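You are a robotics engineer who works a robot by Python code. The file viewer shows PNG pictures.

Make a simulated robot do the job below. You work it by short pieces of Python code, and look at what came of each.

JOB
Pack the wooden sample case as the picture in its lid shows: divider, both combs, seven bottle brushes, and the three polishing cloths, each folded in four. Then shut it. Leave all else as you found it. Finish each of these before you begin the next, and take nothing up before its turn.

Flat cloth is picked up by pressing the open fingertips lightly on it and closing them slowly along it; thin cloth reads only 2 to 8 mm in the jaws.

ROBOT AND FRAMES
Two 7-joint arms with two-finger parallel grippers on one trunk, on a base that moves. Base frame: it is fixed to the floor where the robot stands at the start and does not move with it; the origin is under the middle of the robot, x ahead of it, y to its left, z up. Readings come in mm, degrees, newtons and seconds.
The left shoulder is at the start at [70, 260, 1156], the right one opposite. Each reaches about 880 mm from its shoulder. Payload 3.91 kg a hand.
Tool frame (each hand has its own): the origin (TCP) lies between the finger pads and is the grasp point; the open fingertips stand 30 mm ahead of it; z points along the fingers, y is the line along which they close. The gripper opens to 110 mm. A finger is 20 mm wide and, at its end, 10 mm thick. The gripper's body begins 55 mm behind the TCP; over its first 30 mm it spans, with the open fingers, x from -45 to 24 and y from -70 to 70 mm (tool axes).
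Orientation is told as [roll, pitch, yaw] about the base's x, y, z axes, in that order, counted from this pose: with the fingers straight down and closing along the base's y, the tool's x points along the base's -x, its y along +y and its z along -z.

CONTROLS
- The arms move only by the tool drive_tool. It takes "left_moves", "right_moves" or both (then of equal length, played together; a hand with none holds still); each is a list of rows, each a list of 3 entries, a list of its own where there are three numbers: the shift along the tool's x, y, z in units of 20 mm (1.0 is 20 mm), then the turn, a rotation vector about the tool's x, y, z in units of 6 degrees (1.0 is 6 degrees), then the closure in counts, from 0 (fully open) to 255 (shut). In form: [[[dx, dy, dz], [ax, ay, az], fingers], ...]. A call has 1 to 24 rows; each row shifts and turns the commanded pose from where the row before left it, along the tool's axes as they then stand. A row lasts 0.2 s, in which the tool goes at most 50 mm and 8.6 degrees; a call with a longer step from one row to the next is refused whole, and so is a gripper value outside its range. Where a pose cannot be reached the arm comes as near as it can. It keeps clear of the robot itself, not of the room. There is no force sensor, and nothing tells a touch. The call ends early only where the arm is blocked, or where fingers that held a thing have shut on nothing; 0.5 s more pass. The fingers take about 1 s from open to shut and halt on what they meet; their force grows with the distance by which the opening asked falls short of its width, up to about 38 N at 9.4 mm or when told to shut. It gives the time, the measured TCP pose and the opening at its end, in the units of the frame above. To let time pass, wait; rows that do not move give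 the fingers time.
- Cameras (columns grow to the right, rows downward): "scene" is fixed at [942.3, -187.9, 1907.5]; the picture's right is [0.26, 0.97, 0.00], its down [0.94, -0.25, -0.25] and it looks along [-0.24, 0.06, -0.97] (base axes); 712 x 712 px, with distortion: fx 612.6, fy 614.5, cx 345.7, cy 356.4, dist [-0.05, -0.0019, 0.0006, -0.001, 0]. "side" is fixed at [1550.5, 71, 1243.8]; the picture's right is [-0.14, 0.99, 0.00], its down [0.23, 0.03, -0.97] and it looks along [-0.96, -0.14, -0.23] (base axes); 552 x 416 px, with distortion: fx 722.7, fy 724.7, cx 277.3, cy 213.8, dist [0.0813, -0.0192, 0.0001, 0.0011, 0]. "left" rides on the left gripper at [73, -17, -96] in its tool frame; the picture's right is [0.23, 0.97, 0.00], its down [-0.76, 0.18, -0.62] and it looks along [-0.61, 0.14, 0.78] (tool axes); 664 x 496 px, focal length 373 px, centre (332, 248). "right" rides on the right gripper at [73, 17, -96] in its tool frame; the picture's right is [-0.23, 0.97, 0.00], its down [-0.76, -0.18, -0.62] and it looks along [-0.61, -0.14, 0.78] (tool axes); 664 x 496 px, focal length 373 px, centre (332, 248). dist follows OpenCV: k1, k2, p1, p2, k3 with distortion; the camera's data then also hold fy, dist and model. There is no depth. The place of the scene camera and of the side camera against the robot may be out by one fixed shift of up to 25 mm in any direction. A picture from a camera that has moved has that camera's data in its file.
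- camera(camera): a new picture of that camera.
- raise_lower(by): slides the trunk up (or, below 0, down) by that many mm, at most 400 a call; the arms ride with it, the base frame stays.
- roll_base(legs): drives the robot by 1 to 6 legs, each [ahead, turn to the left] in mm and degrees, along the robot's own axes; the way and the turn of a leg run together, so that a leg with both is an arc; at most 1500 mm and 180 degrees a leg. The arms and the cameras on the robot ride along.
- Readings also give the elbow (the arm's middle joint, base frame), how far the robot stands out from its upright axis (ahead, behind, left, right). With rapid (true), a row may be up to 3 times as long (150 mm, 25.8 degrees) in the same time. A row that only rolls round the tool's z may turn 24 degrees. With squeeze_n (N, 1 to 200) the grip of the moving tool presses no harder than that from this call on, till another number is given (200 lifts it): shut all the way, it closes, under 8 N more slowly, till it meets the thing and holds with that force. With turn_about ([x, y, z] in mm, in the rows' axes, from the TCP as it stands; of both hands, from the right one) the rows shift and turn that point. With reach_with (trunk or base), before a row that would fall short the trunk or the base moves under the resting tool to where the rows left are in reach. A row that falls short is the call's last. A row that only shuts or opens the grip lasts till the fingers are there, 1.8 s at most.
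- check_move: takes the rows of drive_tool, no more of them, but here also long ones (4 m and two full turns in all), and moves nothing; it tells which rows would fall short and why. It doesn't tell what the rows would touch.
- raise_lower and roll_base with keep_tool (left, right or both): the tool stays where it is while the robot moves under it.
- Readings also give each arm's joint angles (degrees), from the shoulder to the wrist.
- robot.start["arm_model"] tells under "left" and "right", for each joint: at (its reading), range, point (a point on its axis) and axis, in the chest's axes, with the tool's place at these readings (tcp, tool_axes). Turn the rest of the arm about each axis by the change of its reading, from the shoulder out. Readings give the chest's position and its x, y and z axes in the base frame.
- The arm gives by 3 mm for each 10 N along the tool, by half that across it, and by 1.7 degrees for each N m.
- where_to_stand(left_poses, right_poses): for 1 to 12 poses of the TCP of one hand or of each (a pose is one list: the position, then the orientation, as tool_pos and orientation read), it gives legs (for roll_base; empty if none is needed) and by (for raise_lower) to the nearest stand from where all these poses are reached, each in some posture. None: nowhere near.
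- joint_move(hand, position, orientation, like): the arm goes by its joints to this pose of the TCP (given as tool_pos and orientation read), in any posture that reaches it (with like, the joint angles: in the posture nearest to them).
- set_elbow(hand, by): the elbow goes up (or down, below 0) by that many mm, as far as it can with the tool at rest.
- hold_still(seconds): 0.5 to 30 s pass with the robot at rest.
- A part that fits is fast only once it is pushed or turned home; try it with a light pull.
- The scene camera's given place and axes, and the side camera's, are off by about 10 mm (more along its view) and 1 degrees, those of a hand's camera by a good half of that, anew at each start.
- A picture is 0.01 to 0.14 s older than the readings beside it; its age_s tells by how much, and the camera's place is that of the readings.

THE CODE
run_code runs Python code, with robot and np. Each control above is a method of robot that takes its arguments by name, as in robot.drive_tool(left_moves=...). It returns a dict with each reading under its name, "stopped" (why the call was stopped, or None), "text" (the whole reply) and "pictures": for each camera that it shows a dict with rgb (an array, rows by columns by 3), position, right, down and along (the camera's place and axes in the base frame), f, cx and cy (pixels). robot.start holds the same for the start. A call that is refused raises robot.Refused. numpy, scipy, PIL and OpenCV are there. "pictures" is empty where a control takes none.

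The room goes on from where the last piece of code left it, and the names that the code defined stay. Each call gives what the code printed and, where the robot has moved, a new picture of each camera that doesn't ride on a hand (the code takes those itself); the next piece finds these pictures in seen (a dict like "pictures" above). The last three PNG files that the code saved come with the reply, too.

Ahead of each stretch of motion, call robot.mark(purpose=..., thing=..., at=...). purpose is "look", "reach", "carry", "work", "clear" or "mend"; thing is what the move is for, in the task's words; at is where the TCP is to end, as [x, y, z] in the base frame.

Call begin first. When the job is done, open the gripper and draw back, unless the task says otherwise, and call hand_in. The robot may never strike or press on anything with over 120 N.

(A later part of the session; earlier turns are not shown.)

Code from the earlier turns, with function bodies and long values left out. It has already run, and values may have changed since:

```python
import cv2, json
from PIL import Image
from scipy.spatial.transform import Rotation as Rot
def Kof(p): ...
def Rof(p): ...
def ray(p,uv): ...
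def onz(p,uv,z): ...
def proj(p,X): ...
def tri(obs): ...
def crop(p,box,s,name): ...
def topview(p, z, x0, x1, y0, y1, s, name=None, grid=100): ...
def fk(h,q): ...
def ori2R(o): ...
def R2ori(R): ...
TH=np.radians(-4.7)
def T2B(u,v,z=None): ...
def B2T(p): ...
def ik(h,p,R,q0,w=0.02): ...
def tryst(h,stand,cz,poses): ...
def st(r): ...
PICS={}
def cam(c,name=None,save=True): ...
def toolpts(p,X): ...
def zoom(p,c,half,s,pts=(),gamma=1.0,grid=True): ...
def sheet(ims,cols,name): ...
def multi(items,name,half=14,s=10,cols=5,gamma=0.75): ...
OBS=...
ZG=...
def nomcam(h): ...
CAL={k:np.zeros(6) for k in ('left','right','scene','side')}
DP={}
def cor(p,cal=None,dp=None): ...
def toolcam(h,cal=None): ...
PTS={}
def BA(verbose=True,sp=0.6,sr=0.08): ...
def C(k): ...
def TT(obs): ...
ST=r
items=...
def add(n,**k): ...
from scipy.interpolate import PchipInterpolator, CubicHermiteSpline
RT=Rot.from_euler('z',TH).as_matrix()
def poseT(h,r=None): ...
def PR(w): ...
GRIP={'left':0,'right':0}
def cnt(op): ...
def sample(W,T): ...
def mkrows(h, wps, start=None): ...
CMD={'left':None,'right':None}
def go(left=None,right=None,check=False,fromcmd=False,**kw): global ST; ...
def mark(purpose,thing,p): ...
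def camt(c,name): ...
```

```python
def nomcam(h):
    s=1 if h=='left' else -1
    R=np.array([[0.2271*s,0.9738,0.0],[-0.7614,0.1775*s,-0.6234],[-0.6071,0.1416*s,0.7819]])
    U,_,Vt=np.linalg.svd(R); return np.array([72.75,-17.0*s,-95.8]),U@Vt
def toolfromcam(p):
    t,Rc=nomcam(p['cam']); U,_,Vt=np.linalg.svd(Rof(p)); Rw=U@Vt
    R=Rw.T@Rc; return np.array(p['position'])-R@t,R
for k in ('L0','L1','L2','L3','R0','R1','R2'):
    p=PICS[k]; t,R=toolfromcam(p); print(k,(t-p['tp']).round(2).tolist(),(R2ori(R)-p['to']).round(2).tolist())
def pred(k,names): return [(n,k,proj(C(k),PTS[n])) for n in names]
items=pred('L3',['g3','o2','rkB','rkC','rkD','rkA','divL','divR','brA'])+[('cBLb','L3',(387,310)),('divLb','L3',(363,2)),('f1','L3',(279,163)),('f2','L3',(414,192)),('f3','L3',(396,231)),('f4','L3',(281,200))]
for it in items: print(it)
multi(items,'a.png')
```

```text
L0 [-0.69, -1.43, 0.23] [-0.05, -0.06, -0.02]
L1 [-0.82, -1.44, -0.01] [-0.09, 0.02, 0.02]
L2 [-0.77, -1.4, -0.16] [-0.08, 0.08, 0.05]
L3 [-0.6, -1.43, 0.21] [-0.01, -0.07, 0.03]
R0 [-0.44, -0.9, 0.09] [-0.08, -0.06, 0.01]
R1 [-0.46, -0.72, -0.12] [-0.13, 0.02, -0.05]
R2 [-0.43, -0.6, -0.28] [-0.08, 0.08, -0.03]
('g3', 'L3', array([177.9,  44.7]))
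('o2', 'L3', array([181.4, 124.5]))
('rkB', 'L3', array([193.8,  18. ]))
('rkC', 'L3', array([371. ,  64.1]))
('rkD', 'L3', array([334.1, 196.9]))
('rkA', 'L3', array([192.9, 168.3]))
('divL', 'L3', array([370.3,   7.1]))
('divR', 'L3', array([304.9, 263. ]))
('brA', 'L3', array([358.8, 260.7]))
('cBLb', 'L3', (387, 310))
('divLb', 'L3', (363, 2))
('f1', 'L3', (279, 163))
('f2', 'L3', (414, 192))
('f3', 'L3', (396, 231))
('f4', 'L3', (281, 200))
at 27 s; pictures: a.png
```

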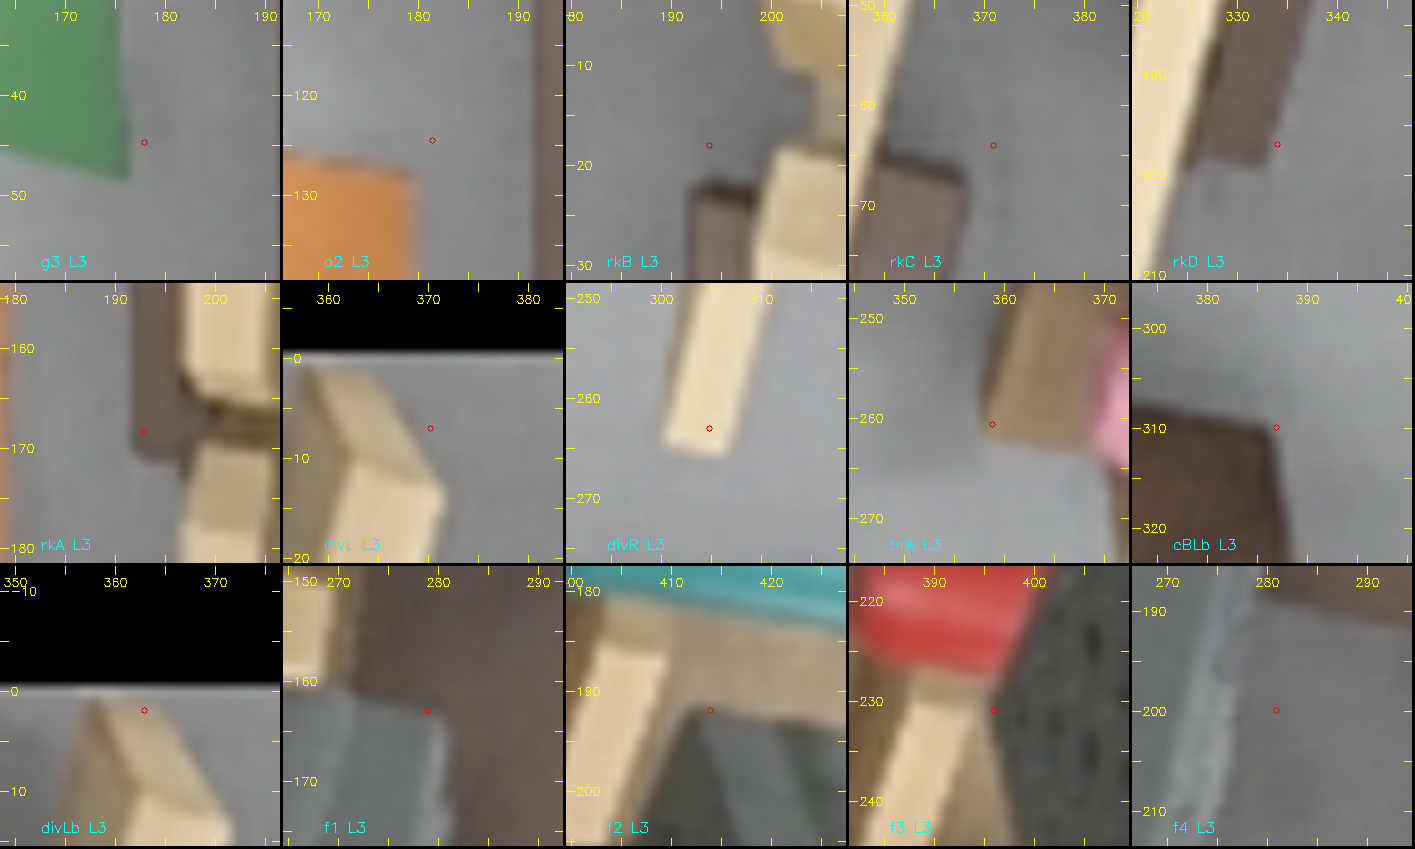

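```python
add('g3',L3=(176.5,48.6));add('o2',L3=(179.9,127.9));add('rkB',L3=(191.8,23.0));add('rkC',L3=(368.5,67.8));add('rkD',L3=(332.8,199.6));add('rkA',L3=(191.7,170.9))
add('divL',L3=(367.3,11.6));add('divR',L3=(303.4,265.3));add('brA',L3=(358.6,262.3))
BIAS={'left':np.array([-0.7,-1.42,0.05]),'right':np.array([-0.45,-0.75,-0.1])}
def poseT(h,r=None):
    r=r or ST; p=B2T(np.array(r[h+'_tool_pos'])+BIAS[h]); o=R2ori(RT.T@ori2R(r[h+'_orientation'])); return np.r_[p,o]
BA()
print(B2T(onz(C('L3'),(386.3,309.8),816.7)))
def ontz(k,uv,z): 
    r=np.atleast_2d(onz(C(k),uv,z)); r=np.array([B2T(x) for x in r]); return r if len(r)>1 else r[0]
zt=PTS['divL'][2]
print('top corners',ontz('L3',[(362.6,10.3),(371.9,12.8),(300.2,264.8),(306.6,265.9)],zt))
print('bottom',ontz('L3',[(356.6,-0.2),(364.2,1.5)],823.5))
```

```text
cost 23.01549060081972 fw -0.34480474916833403
left [-4.19, -1.95, 1.1, 0.26, -0.09, -0.0] [0.37, 0.45, 0.35, 0.17, 0.11, 0.09]
right [-2.09, 2.14, -3.76, 0.35, -0.13, -0.14] [0.34, 0.37, 0.36, 0.12, 0.1, 0.09]
scene [12.83, -9.29, 23.53, -0.66, -0.09, 0.23] [3.44, 2.8, 1.76, 0.15, 0.19, 0.1]
side [10.01, 2.99, -1.09, 0.16, -0.53, 0.05] [15.27, 14.7, 19.91, 0.69, 0.73, 1.0]
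L1 [0.06, 0.01, 0.06, 0.04, -0.01, 0.05]
L2 [0.21, -0.16, 0.25, -0.01, 0.01, 0.02]
L3 [-0.42, 0.22, -0.23, 0.01, 0.04, -0.04]
R0 [0.19, -0.07, -0.14, -0.01, -0.02, 0.0]
R1 [-0.12, 0.07, -0.02, 0.01, 0.02, -0.01]
R2 [0.07, -0.09, 0.1, -0.02, -0.0, 0.0]
tBL [420.4   3.5 817.2] [ -8.2 616.9 817.2]
tFL [ 375.4 -592.5  817.2] [ -4.2  19.2 817.2]
g1 [ 406.4 -580.8  819. ] [ 25.7  33.4 819. ]
g2 [ 423.5 -329.9  818.9] [ 22.2 284.9 818.9]
g3 [ 672.1 -344.6  818.9] [271.2 290.6 818.9]
o2 [ 723.8 -346.3  819. ] [322.9 293.1 819. ]
o3 [ 971.2 -373.4  818.9] [571.7 286.4 818.9]
cFL [ 869.6 -330.8  906.9] [466.9 320.5 906.9]
cBL [ 883.6 -150.5  906.8] [466.1 501.4 906.8]
brA [ 819.7 -195.6  825.9] [406.1 451.2 825.9]
brC [ 531.8 -194.2  824.8] [119.1 429.  824.8]
rkA [ 754.1 -338.4  824.2] [352.4 303.5 824.2]
rkB [ 655.1 -332.6  824.3] [253.3 301.1 824.3]
rkC [ 660.7 -224.2  824.2] [250.  409.7 824.2]
rkD [ 760.  -229.5  824.3] [349.4 412.5 824.3]
b2 [1012.5 -372.1  818.9] [612.8 291.1 818.9]
b3 [1261.  -390.7  818.9] [861.9 292.9 818.9]
cFR [1282.1 -363.2  906.9] [880.7 322.1 906.9]
cFLb [ 868.9 -331.3  817.2] [466.3 320.  817.2]
lBL [ 884.  -145.9  911.6] [466.1 506.  911.6]
pic1 [ 899.8  -94.6 1073.8] [ 477.7  558.4 1073.8]
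pic2 [ 908.5 -102.8 1051.9] [ 487.   551.  1051.9]
pic3 [ 896.1 -144.4  921.8] [478.1 508.5 921.8]
divR [ 792.5 -245.9  870.1] [383.1 398.9 870.1]
divL [ 626.9 -236.5  870. ] [217.3 394.6 870. ]
c1R [ 819.1 -326.7  853.8] [416.2 320.5 853.8]
c1L [ 591.  -314.4  853.7] [187.9 314.  853.7]
c2R [ 821.4 -288.5  853.3] [415.4 358.8 853.3]
c2L [ 593.  -274.5  853.5] [186.7 354.  853.5]
res S rkB [0.2 0.9]
[[0.5, -0.3], [-0.1, 0.2], [-0.1, 0.0], [-0.3, 0.3]] [[-0.2, -0.1], [0.0, 0.2], [-0.1, 0.4], [0.3, -0.5]]
[469.2 502.2 816.7]
top corners [[217.4 392.2 870. ]
 [217.2 396.8 870. ]
 [383.3 396.4 870. ]
 [383.2 401.2 870. ]]
bottom [[217.7 391.8 823.5]
 [217.4 396.2 823.5]]
at 27 s; pictures: none, as the robot has not moved
```

```python
sheet([zoom(PICS['L2'],(70,74),30,12,gamma=0.55),zoom(PICS['L1'],(68,178),30,12,gamma=0.55),zoom(PICS['R2'],(458,245),30,12,gamma=0.55),zoom(PICS['S'],(368,650),30,12,gamma=0.55)],2,'a.png')
sheet([zoom(PICS['L1'],(38,22),36,10,gamma=0.55),zoom(PICS['S'],(272,666),24,15,gamma=0.55),zoom(PICS['L1'],(72,118),24,15,gamma=0.55),zoom(PICS['S'],(331,650),24,15,gamma=0.55)],2,'b.png')
sheet([zoom(PICS['L1'],(320,88),24,15,gamma=0.55),zoom(PICS['L1'],(300,172),24,15,gamma=0.55),zoom(PICS['L2'],(345,40),24,15,gamma=0.55),zoom(PICS['R2'],(628,168),24,15,gamma=0.55)],2,'c.png')
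```

```text
at 27 s; pictures: a.png, b.png, c.png
```

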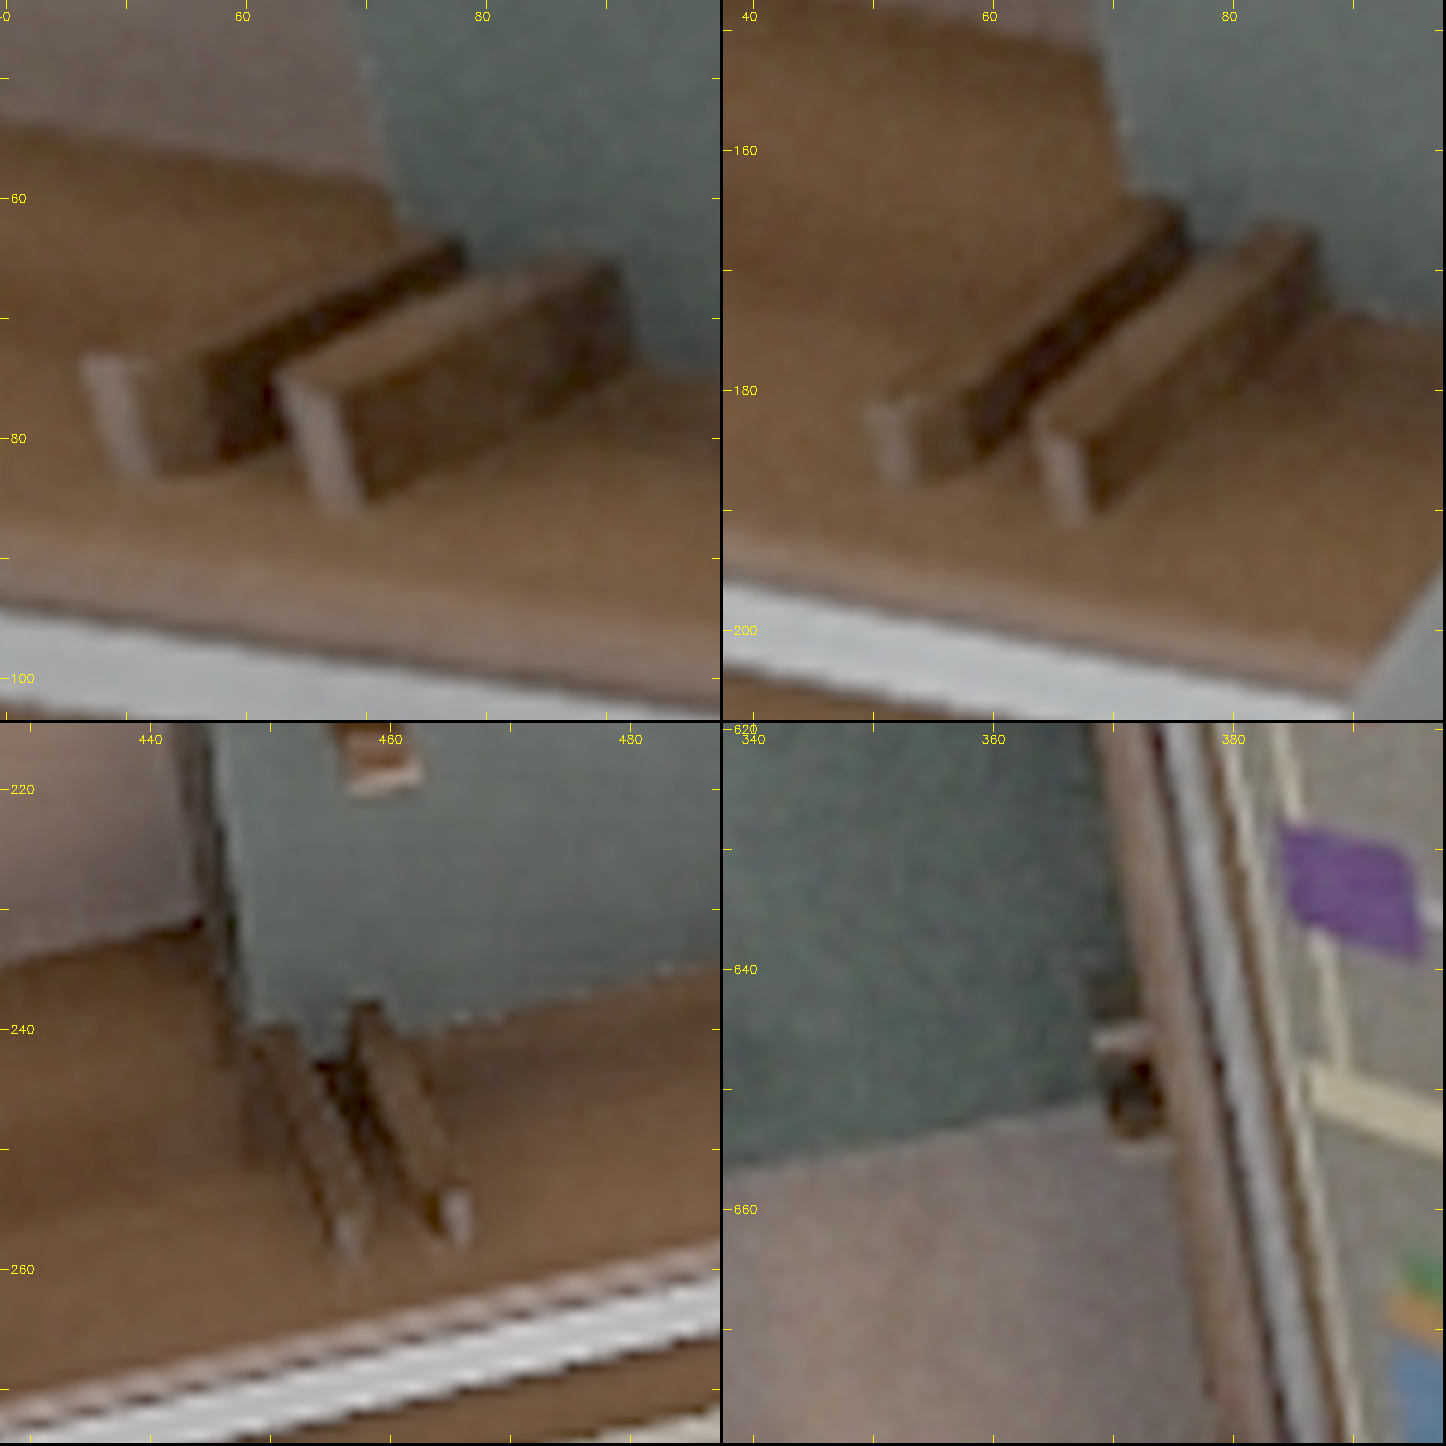

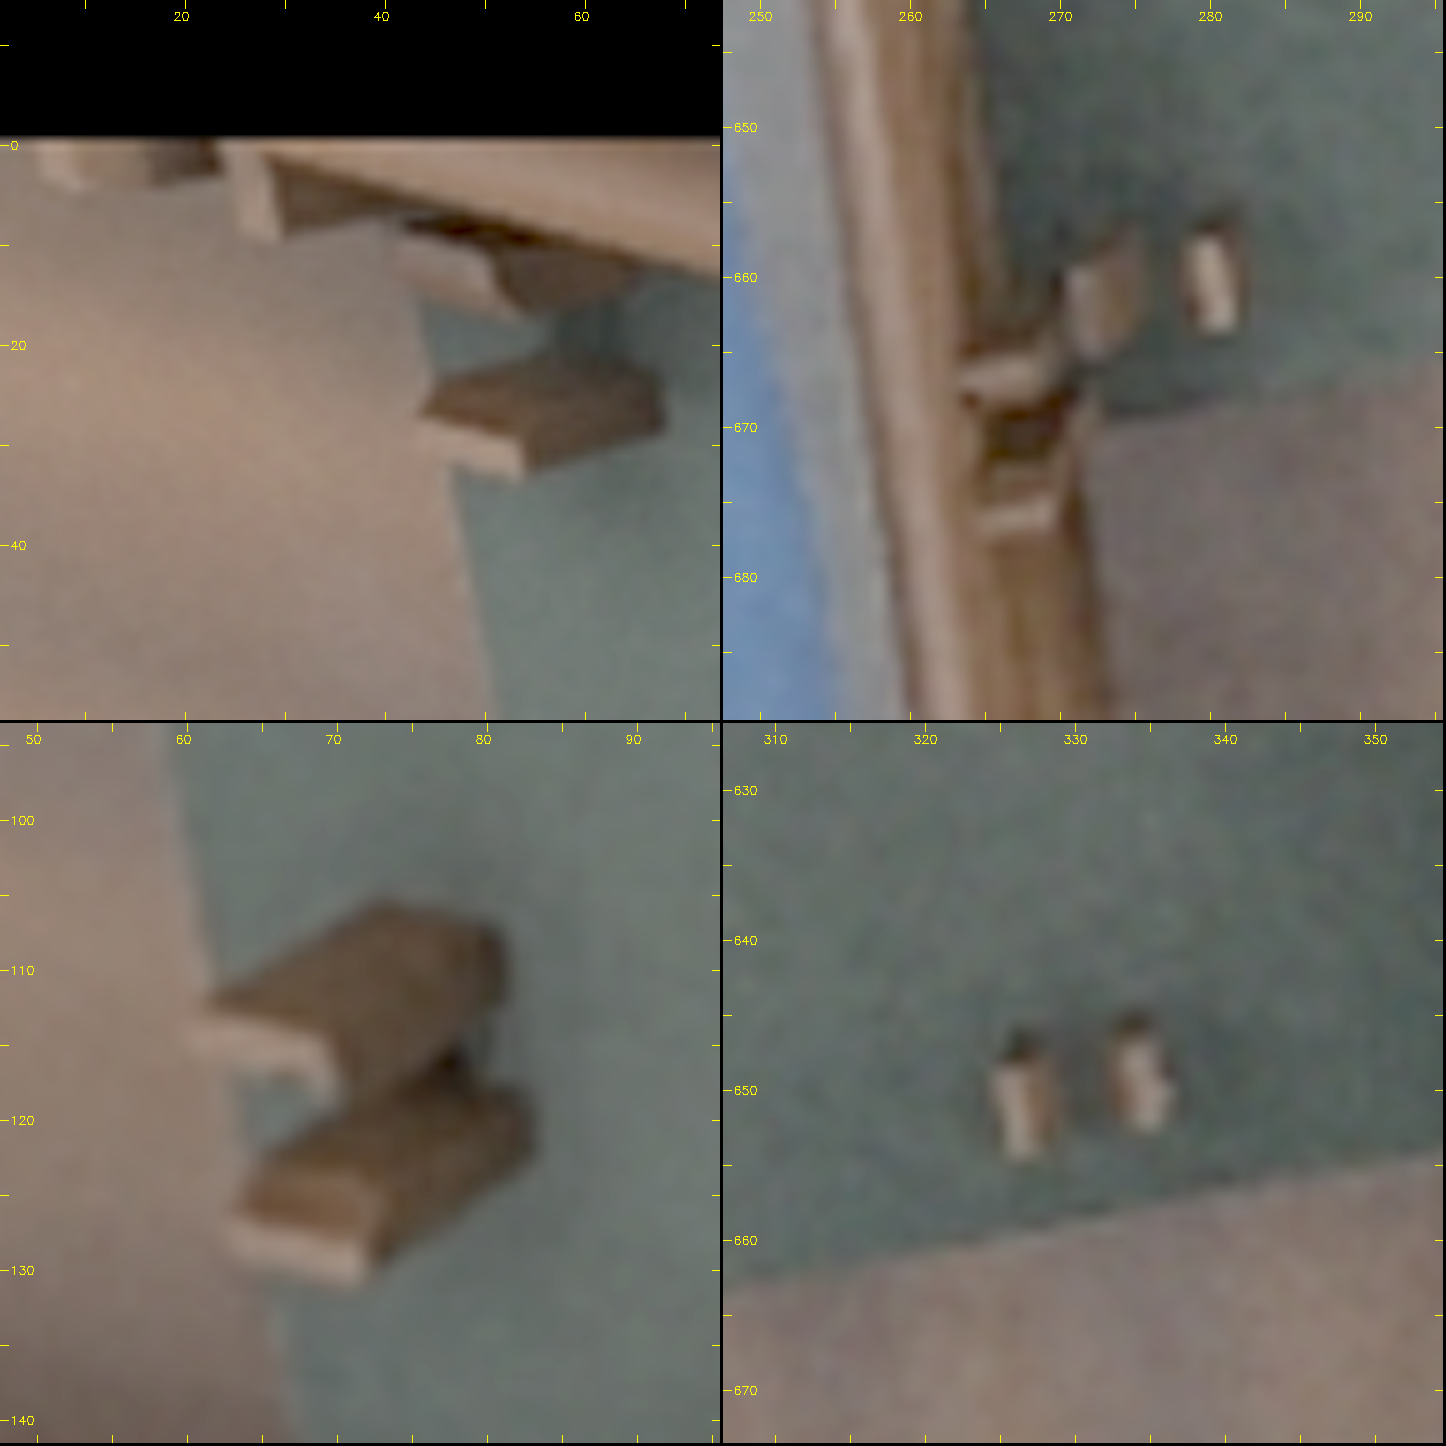

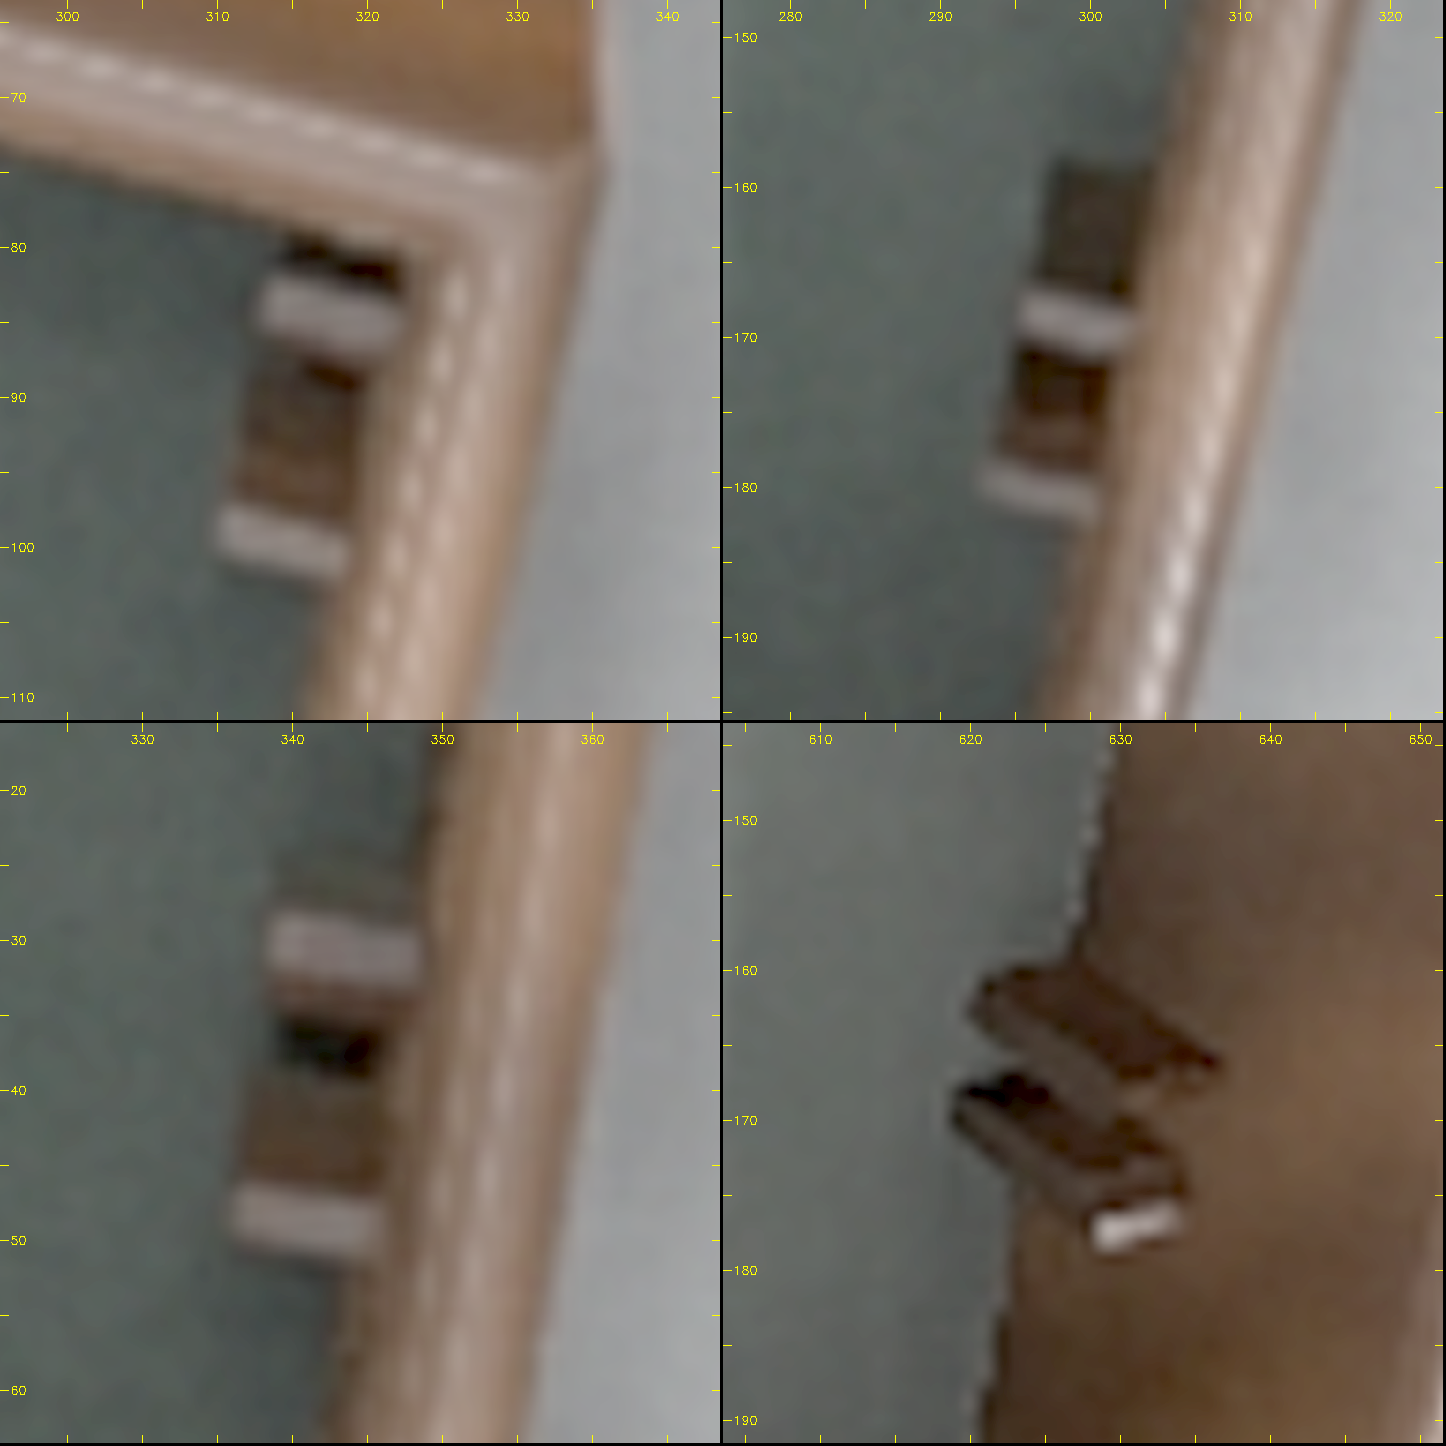

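```python
RIB={
'dBackR':{'L2':(49.6,78.2),'L1':(51.7,184.7),'R2':(456.2,257.8)},
'dBackL':{'L2':(66.4,80.8),'L1':(66.2,187.4),'R2':(465.6,255.7),'S':(371.0,645.7)},
'cBackR_f':{'L1':(65.2,115.2),'S':(326.0,651.5)},
'cBackR_b':{'L1':(67.4,129.1),'S':(334.6,649.7),'R2':(459.6,219.6)},
'cFrontR_f':{'L1':(46.2,11.7),'S':(271.4,662.2)},
'cFrontR_b':{'L1':(49.1,30.5),'S':(280.0,660.4)},
'cBackL_f':{'L1':(299.2,169.0),'L2':(343.5,30.6)},
'cBackL_b':{'L1':(296.6,180.6),'L2':(341.0,48.9),'R2':(631.0,176.9)},
'dBackL_foot':{'L2':(90.8,65.5),'L1':(87.0,167.0),'R2':(456.9,237.8)},
}
for n,o in RIB.items(): print(n,TT(o))
for z in (885,890,895): print('front div',z,ontz('S',[(265.9,666.4),(267.0,676.2)],z).tolist())
def ontv(k,uv,v):
    p=C(k); o=B2T(p['position']); d=RT.T@ray(p,uv); return o+d*(v-o[1])/d[1]
def ontu(k,uv,u):
    p=C(k); o=B2T(p['position']); d=RT.T@ray(p,uv); return o+d*(u-o[0])/d[0]
print('rim inner',ontz('L1',[(323.5,80.0),(300,74.5),(296.0,196)],906.8), ontz('L2',[(342.6,62),(349.5,18),(60,90.5)],906.8))
print('felt at back wall',ontv('L2',(98,74.7),494),ontv('L1',(95,174),494),ontv('R2',(484,235),494))
print('wood floor at back wall',ontv('L2',(42,53.5),494),ontv('L1',(45,148.5),494),ontv('R2',(430,234),494))
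sheet([zoom(PICS['S'],(254,515),18,20,gamma=0.55),zoom(PICS['S'],(306,505),18,20,gamma=0.55),zoom(PICS['L2'],(335,118),24,15,gamma=0.55),zoom(PICS['R2'],(330,205),24,15,gamma=0.55)],2,'a.png')
```

```text
dBackR (array([712.8, 492.4, 897.8]), [0.3, 0.6, 0.4])
dBackL (array([699.5, 492.3, 897.8]), [0.4, 0.3, 0.3, 0.2])
cBackR_f (array([698.3, 423.9, 880.5]), [0.4, 0.4])
cBackR_b (array([698.4, 437.3, 880.6]), [0.4, 0.3, 0.3])
cFrontR_f (array([698.9, 339.9, 879.7]), [0.6, 0.6])
cFrontR_b (array([698.5, 353.2, 880.8]), [0.4, 0.4])
cBackL_f (array([478. , 422. , 881.1]), [0.2, 0.2])
cBackL_b (array([477.9, 436. , 879.6]), [0.4, 0.4, 0.2])
dBackL_foot (array([700.4, 490.7, 855.6]), [0.8, 0.9, 0.3])
front div 885 [[702.7818526114118, 331.1571656149047, 885.0], [716.6472522427273, 330.74749368723513, 885.0]]
front div 890 [[701.8464355211895, 331.9208407747673, 889.9999999999999], [715.6426494181303, 331.5132130329072, 889.9999999999999]]
front div 895 [[700.9110184309675, 332.6845159346299, 895.0], [714.6380465935332, 332.27893237857927, 895.0]]
rim inner [[475.6 326.8 906.8]
 [494.7 327.6 906.8]
 [475.9 438.2 906.8]] [[476.3 439.6 906.8]
 [476.5 409.6 906.8]
 [701.5 497.6 906.8]]
felt at back wall [690.6 494.  864.9] [689.3 494.  861.9] [661.3 494.  859.7]
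wood floor at back wall [757.6 494.  831. ] [754.6 494.  833.7] [736.9 494.  827.1]
at 27 s; pictures: a.png
```

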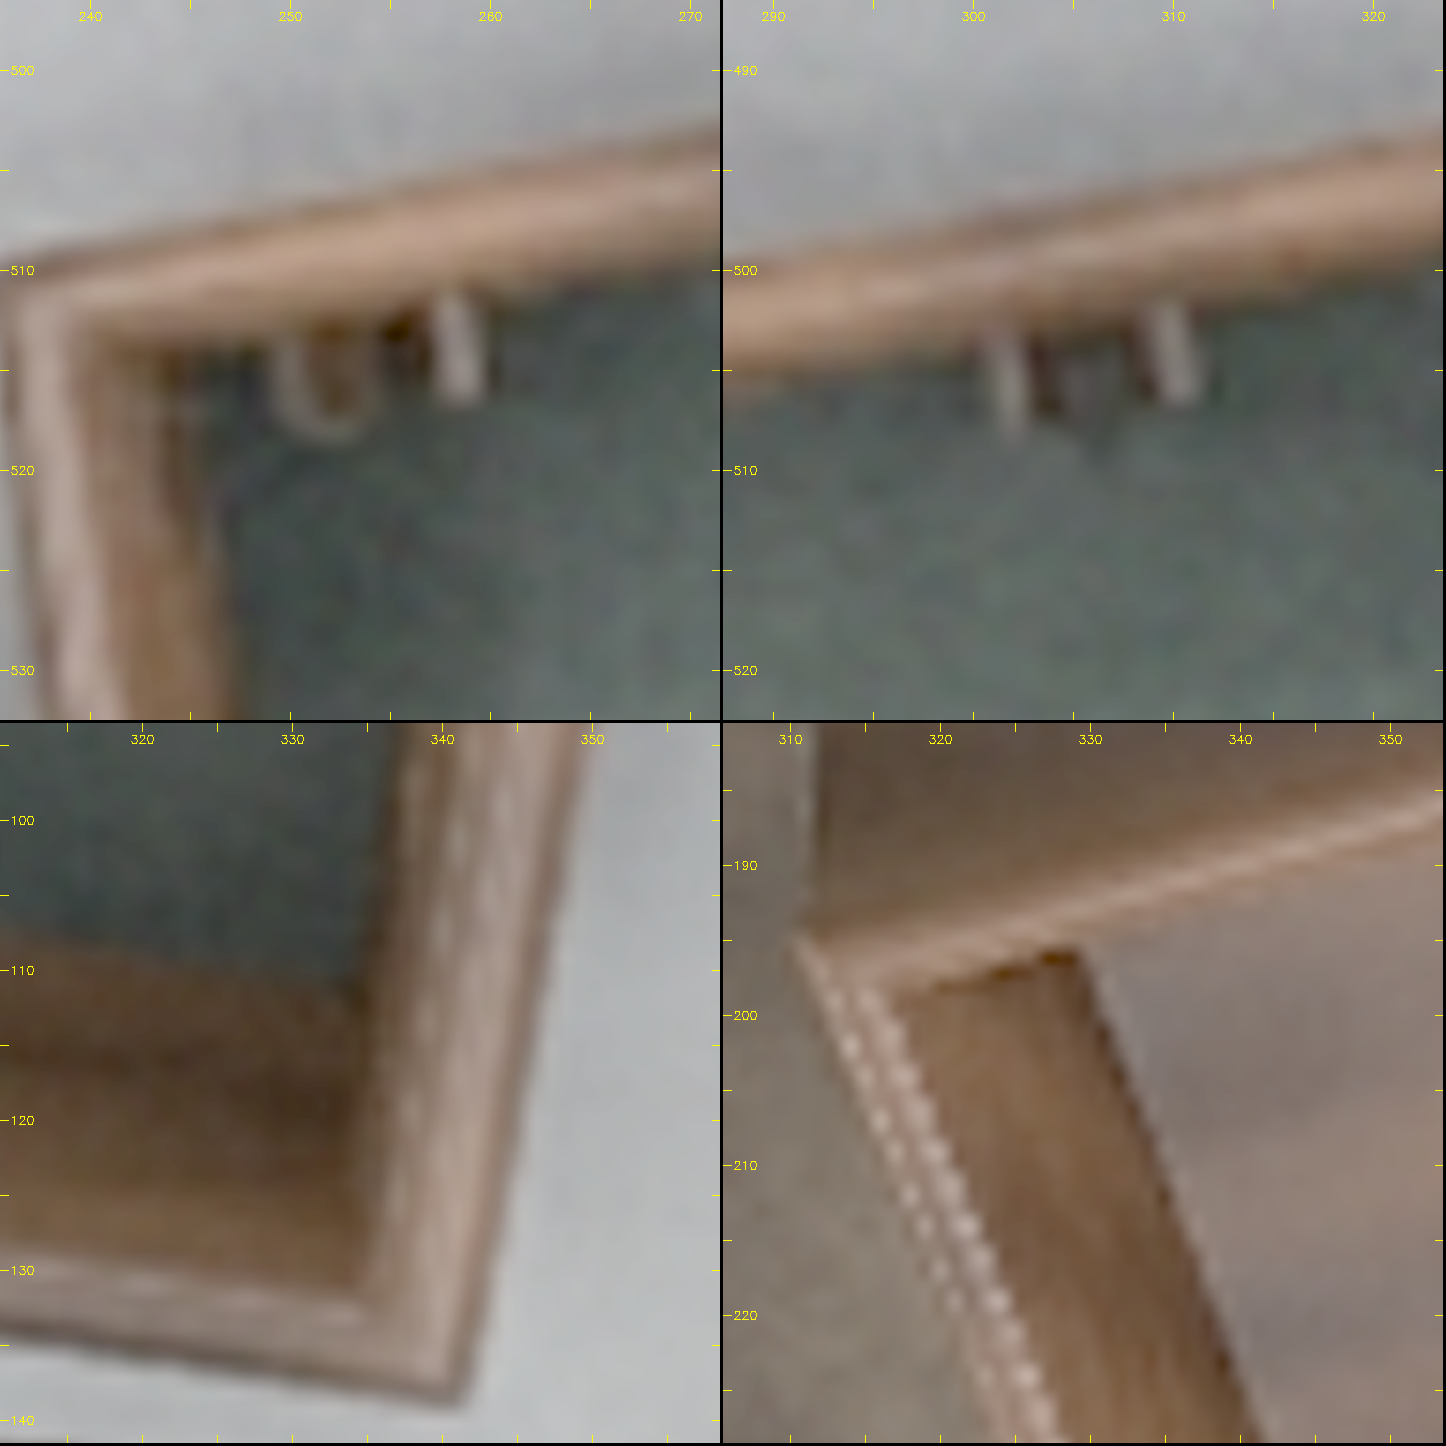

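```python
def rectx(p,x,y0,y1,z0,z1,s=8):
    Y,Z=np.meshgrid(np.arange(y0,y1,1/s),np.arange(z0,z1,1/s)); P=np.stack([np.full_like(Y,x),Y,Z],-1)
    uv=proj(toolcam(p['cam']),P).astype(np.float32)
    im=cv2.remap(p['rgb'],uv[...,0],uv[...,1],cv2.INTER_CUBIC); im=(255*(im/255.)**0.7).astype(np.uint8); ov=im.copy()
    for y in range(int(y0),int(y1)):
        if y%5==0: cv2.line(ov,(int((y-y0)*s),0),(int((y-y0)*s),9999),(255,255,0),1)
    for z in range(int(z0),int(z1)):
        if z%10==0: cv2.line(ov,(0,int((z-z0)*s)),(9999,int((z-z0)*s)),(255,255,0),1)
    im=cv2.addWeighted(im,.75,ov,.25,0)
    for y in range(int(y0),int(y1)):
        if y%10==0: cv2.putText(im,str(y),(int((y-y0)*s),12),0,0.45,(255,0,0),1)
    for z in range(int(z0),int(z1)):
        if z%10==0: cv2.putText(im,str(z),(2,int((z-z0)*s)),0,0.45,(255,0,0),1)
    return im
Image.fromarray(rectx(PICS['L3'],9.7,-55,55,-60,40,11)).save('a.png')
print(TT({'S':(254.0,514.3),'L1':(316.0,92.0)}), ontz('S',[(249.8,515.6),(258.1,514.2),(301.7,505.7),(310,504.2)],880.5), ontz('L1',[(317.7,84.5),(314.4,99.6)],880.5))
```

```text
(array([478.3, 344.8, 881. ]), [0.2, 0.2]) [[478.9 337.8 880.5]
 [479.1 351.2 880.5]
 [478.2 421.9 880.5]
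 [478.2 435.3 880.5]] [[478.5 338.4 880.5]
 [478.4 351.7 880.5]]
at 27 s; pictures: a.png
```

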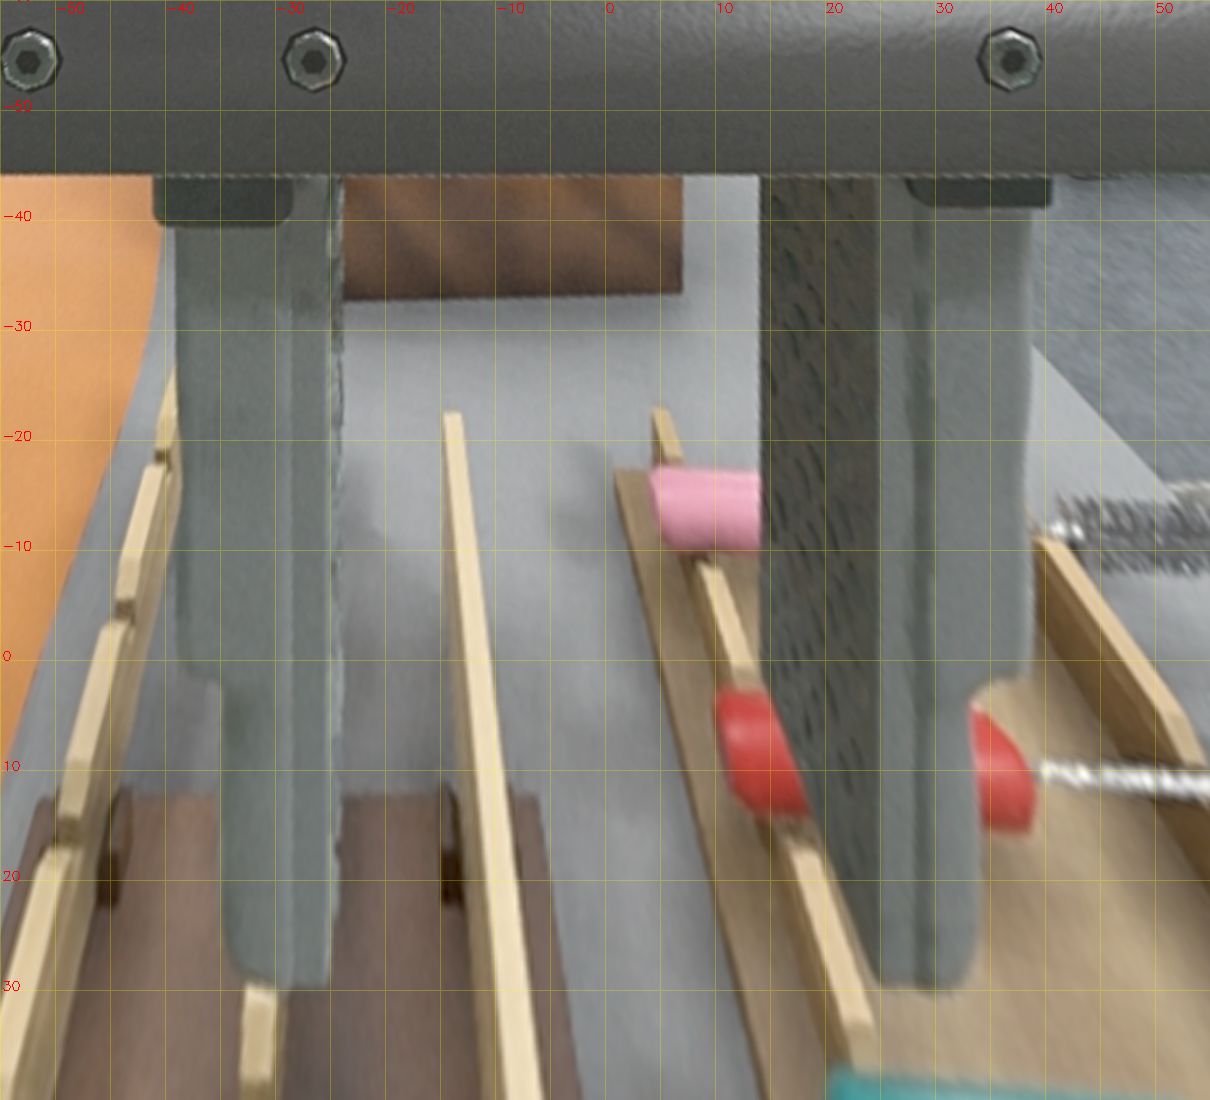

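```python
mark('reach','divider',(300.2,396.7,875))
r=go(left=[(300.2,396.7,915,0,0,1.5,26,4),(300.2,396.7,875,0,0,1.5,24,3)])
p=camt('left','L4')
def tpose(p):
    t,R=toolfromcam(p); return np.r_[B2T(t),R2ori(RT.T@R)]
print(tpose(p).round(2).tolist())
```

```text
left_moves 7 rows, max step 21.7 0.1
left at [300.1 396.8 874.8  -0.1   0.1   1.7] err [-0.1  0.1 -0.1 -0.1  0.1  0.2] open 26.0 q [107.0, 40.0, -124.0, 94.0, -66.0, 11.0, 58.0]
stopped None t 28.4 chest z 1155.0
L4 cam in tool [73.51, -18.43, -95.84] age 0.028
[300.1, 396.7, 874.93, -0.16, 0.02, 1.68]
at 28 s; pictures: scene, side, L4.png
```

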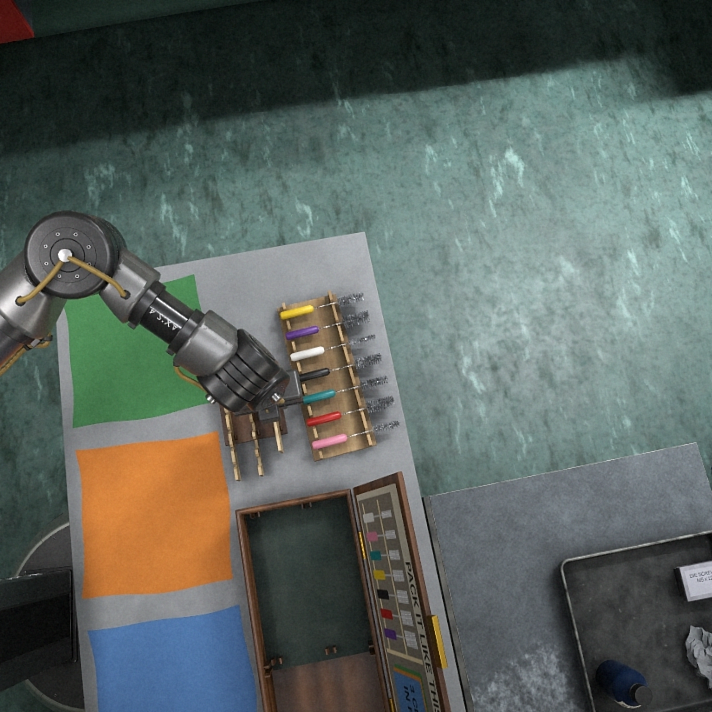

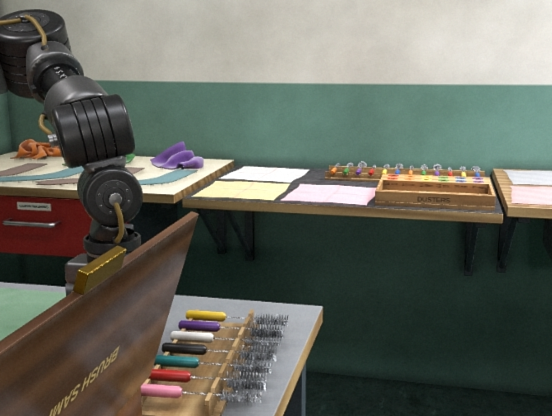

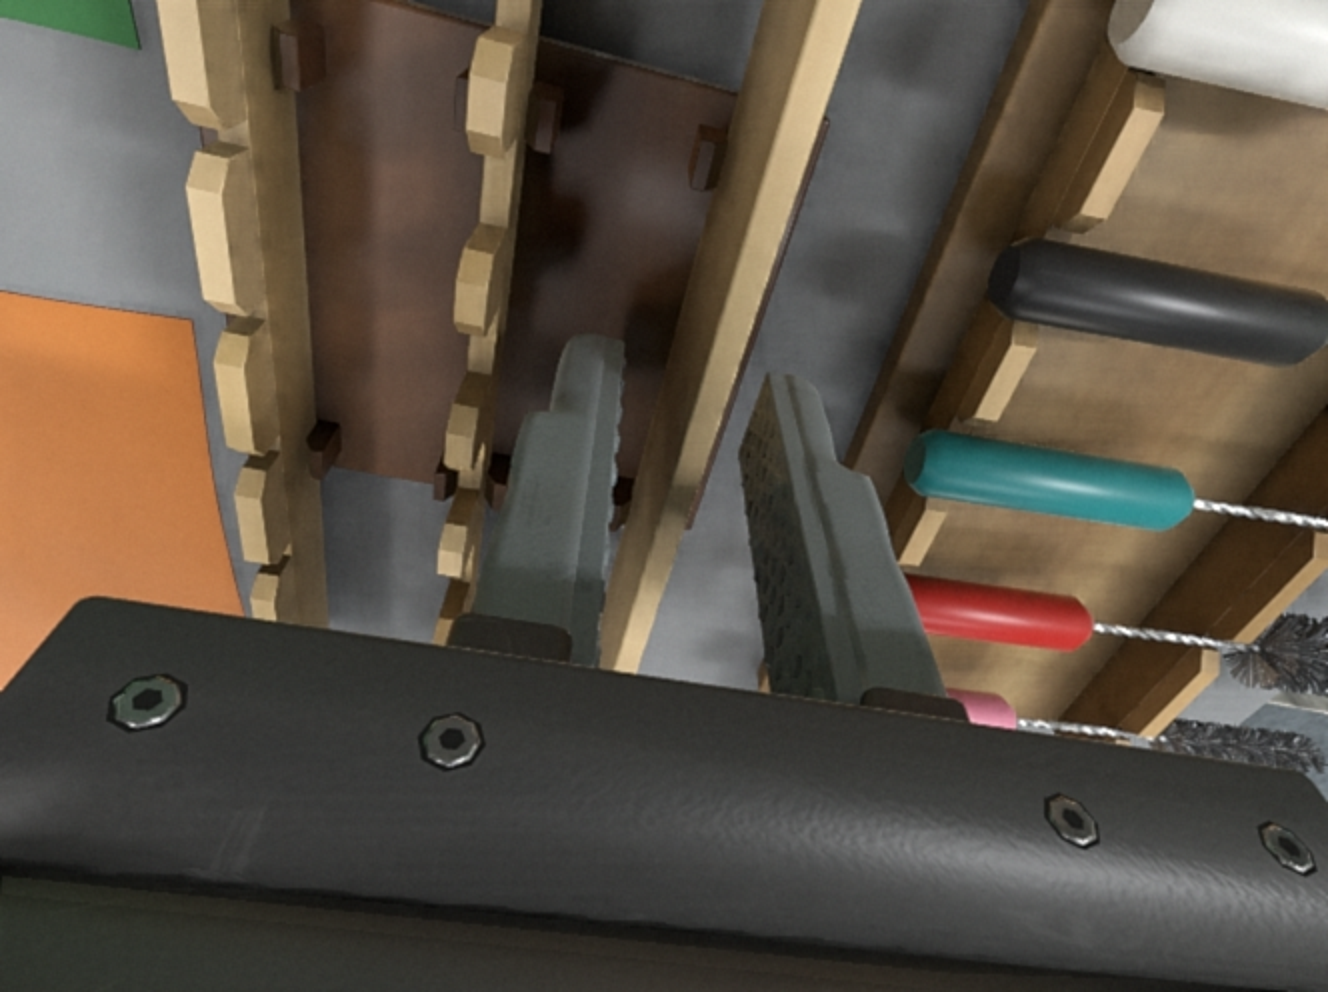

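```python
items=pred('L4',['g3','o2','rkC','rkD'])+[('e1','L4',(407,10)),('e2','L4',(427,10)),('e3','L4',(314,325))]
for it in items: print(it)
multi(items,'a.png',cols=4)
```

```text
('g3', 'L4', array([70.4, 23.7]))
('o2', 'L4', array([ 96.6, 158.9]))
('rkC', 'L4', array([415.5,  58.9]))
('rkD', 'L4', array([345.1, 264.9]))
('e1', 'L4', (407, 10))
('e2', 'L4', (427, 10))
('e3', 'L4', (314, 325))
at 28 s; pictures: a.png
```

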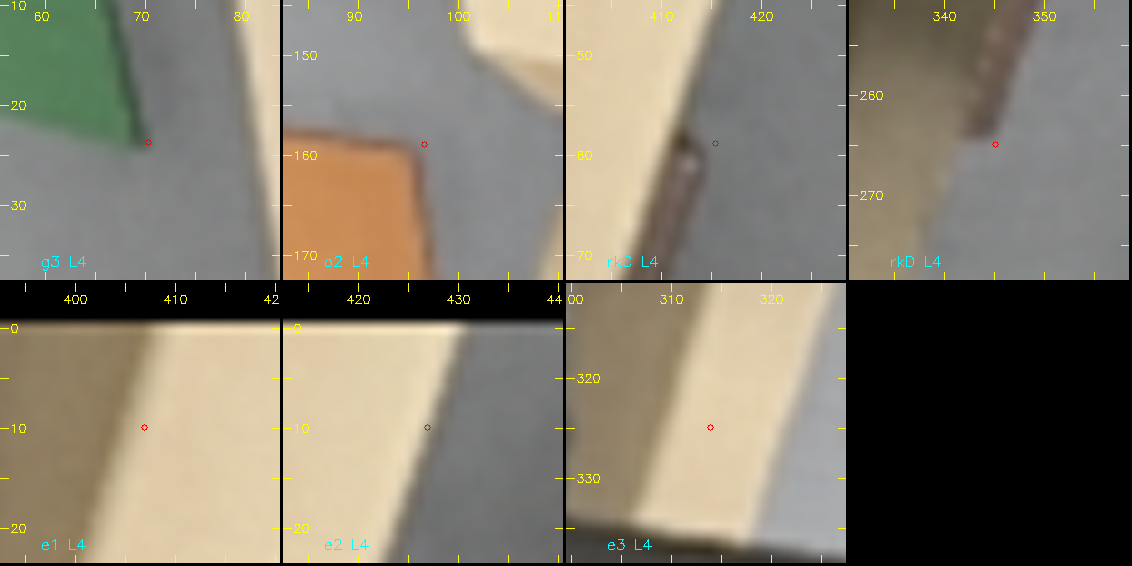

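```python
add('g3',L4=(69.3,24.4));add('o2',L4=(95.8,160.0));add('rkC',L4=(414.4,60.0));add('rkD',L4=(344.6,264.4))
for n,o in RIB.items(): OBS[n]=o
BA(False)
for n in ('divL','divR','dBackL','dBackR','cFL','cBL','cFR','tBL'): print(n,B2T(PTS[n]))
print(CAL['left'].round(2).tolist(),DP['L4'].round(2).tolist())
def intool(p,uv,z=None,y=None,x=None):
    tc=toolcam(p['cam']); d=np.atleast_2d(ray(tc,uv)); o=tc['position']
    i,val=(2,z) if z is not None else (1,y) if y is not None else (0,x)
    return o+d*((val-o[i])/d[:,i])[:,None]
print(intool(PICS['L4'],[(404.8,10),(427.6,10),(308.6,325),(321.3,325)],z=4.9))
go(left=[(300.2,396.7,930,0,0,1.5,0,3),(400,400,1010,0,0,30,0,5),(600,400,1010,0,0,75,0,7),(706.6,412.7,975,0,0,90.25,0,5)],check=True)
```

```text
divL [217.4 394.5 869.8]
divR [383.2 398.8 870. ]
dBackL [699.5 492.  898.3]
dBackR [712.8 492.2 898.2]
cFL [467.1 320.3 907.3]
cBL [466.3 501.2 907.2]
cFR [880.5 322.1 907.2]
tBL [ -8.2 616.7 817.3]
[-4.19, -1.96, 1.04, 0.26, -0.09, -0.01] [-0.21, 0.14, -0.02, 0.03, -0.01, -0.0]
[[ 65.9  -2.8   4.9]
 [ 67.    2.2   4.9]
 [-46.   -3.2   4.9]
 [-44.8   1.9   4.9]]
left_moves 20 rows, max step 30.9 7.5
every row is in reach
at 28 s; pictures: scene, side
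```

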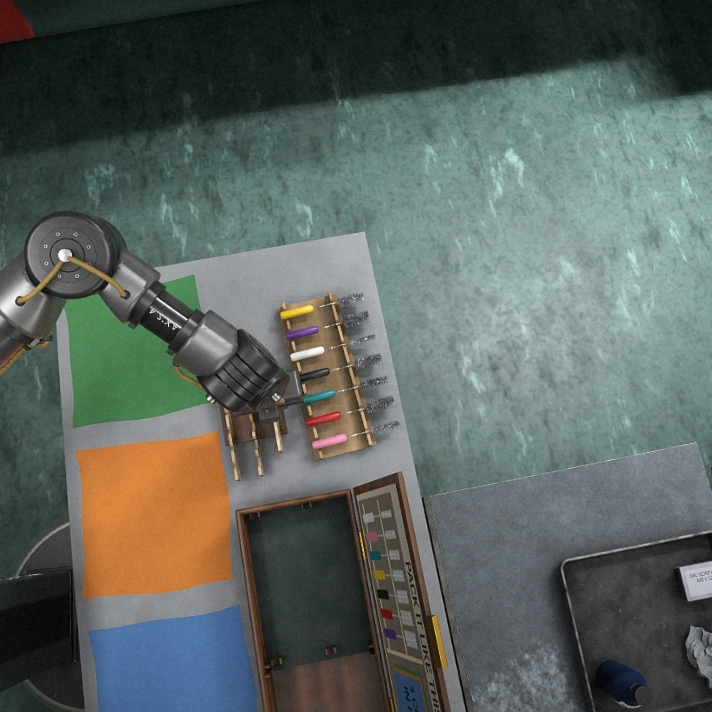

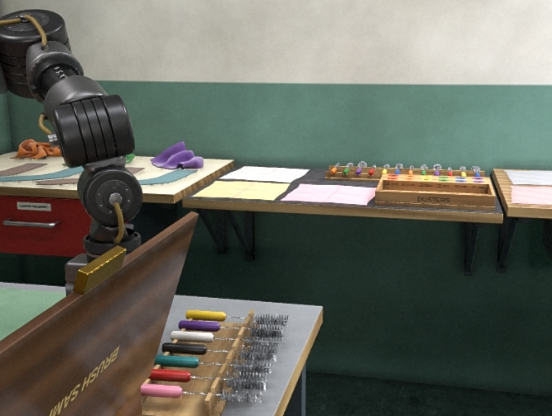

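```python
def grip(h,op,n=1,**kw):
    global ST
    hs=[h] if isinstance(h,str) else h
    r=robot.drive_tool(**{x+'_moves':[[[0,0,0],[0,0,0],cnt(op)]]*n for x in hs},**kw); ST=r
    for x in hs: GRIP[x]=cnt(op); print(x,'open',r[x+'_opening'],poseT(x),r['stopped'])
    return r
grip('left',0)
pg=camt('left','L5'); print(tpose(pg).round(2).tolist())
mark('carry','divider',(706.6,412.7,907.5))
r=go(left=[(300.2,396.7,925,0,0,1.6,0,3)])
p=camt('left','L6')
```

```text
left open 4.0 [299.8 397.4 874.5  -0.1   0.1   1.7] None
L5 cam in tool [73.42, -18.33, -95.94] age 0.029
[299.95, 397.38, 874.73, -0.18, 0.01, 1.7]
left_moves 3 rows, max step 20.6 0.1
left at [300.3 395.4 925.8   0.    0.1   1.2] err [ 0.1 -1.3  0.8  0.   0.1 -0.4] open 4.0 q [112.0, 41.0, -122.0, 96.0, -71.0, 15.0, 58.0]
stopped None t 30.2 chest z 1155.0
L6 cam in tool [73.58, -18.42, -95.87] age 0.03
at 30 s; pictures: scene, side, L5.png, L6.png
```

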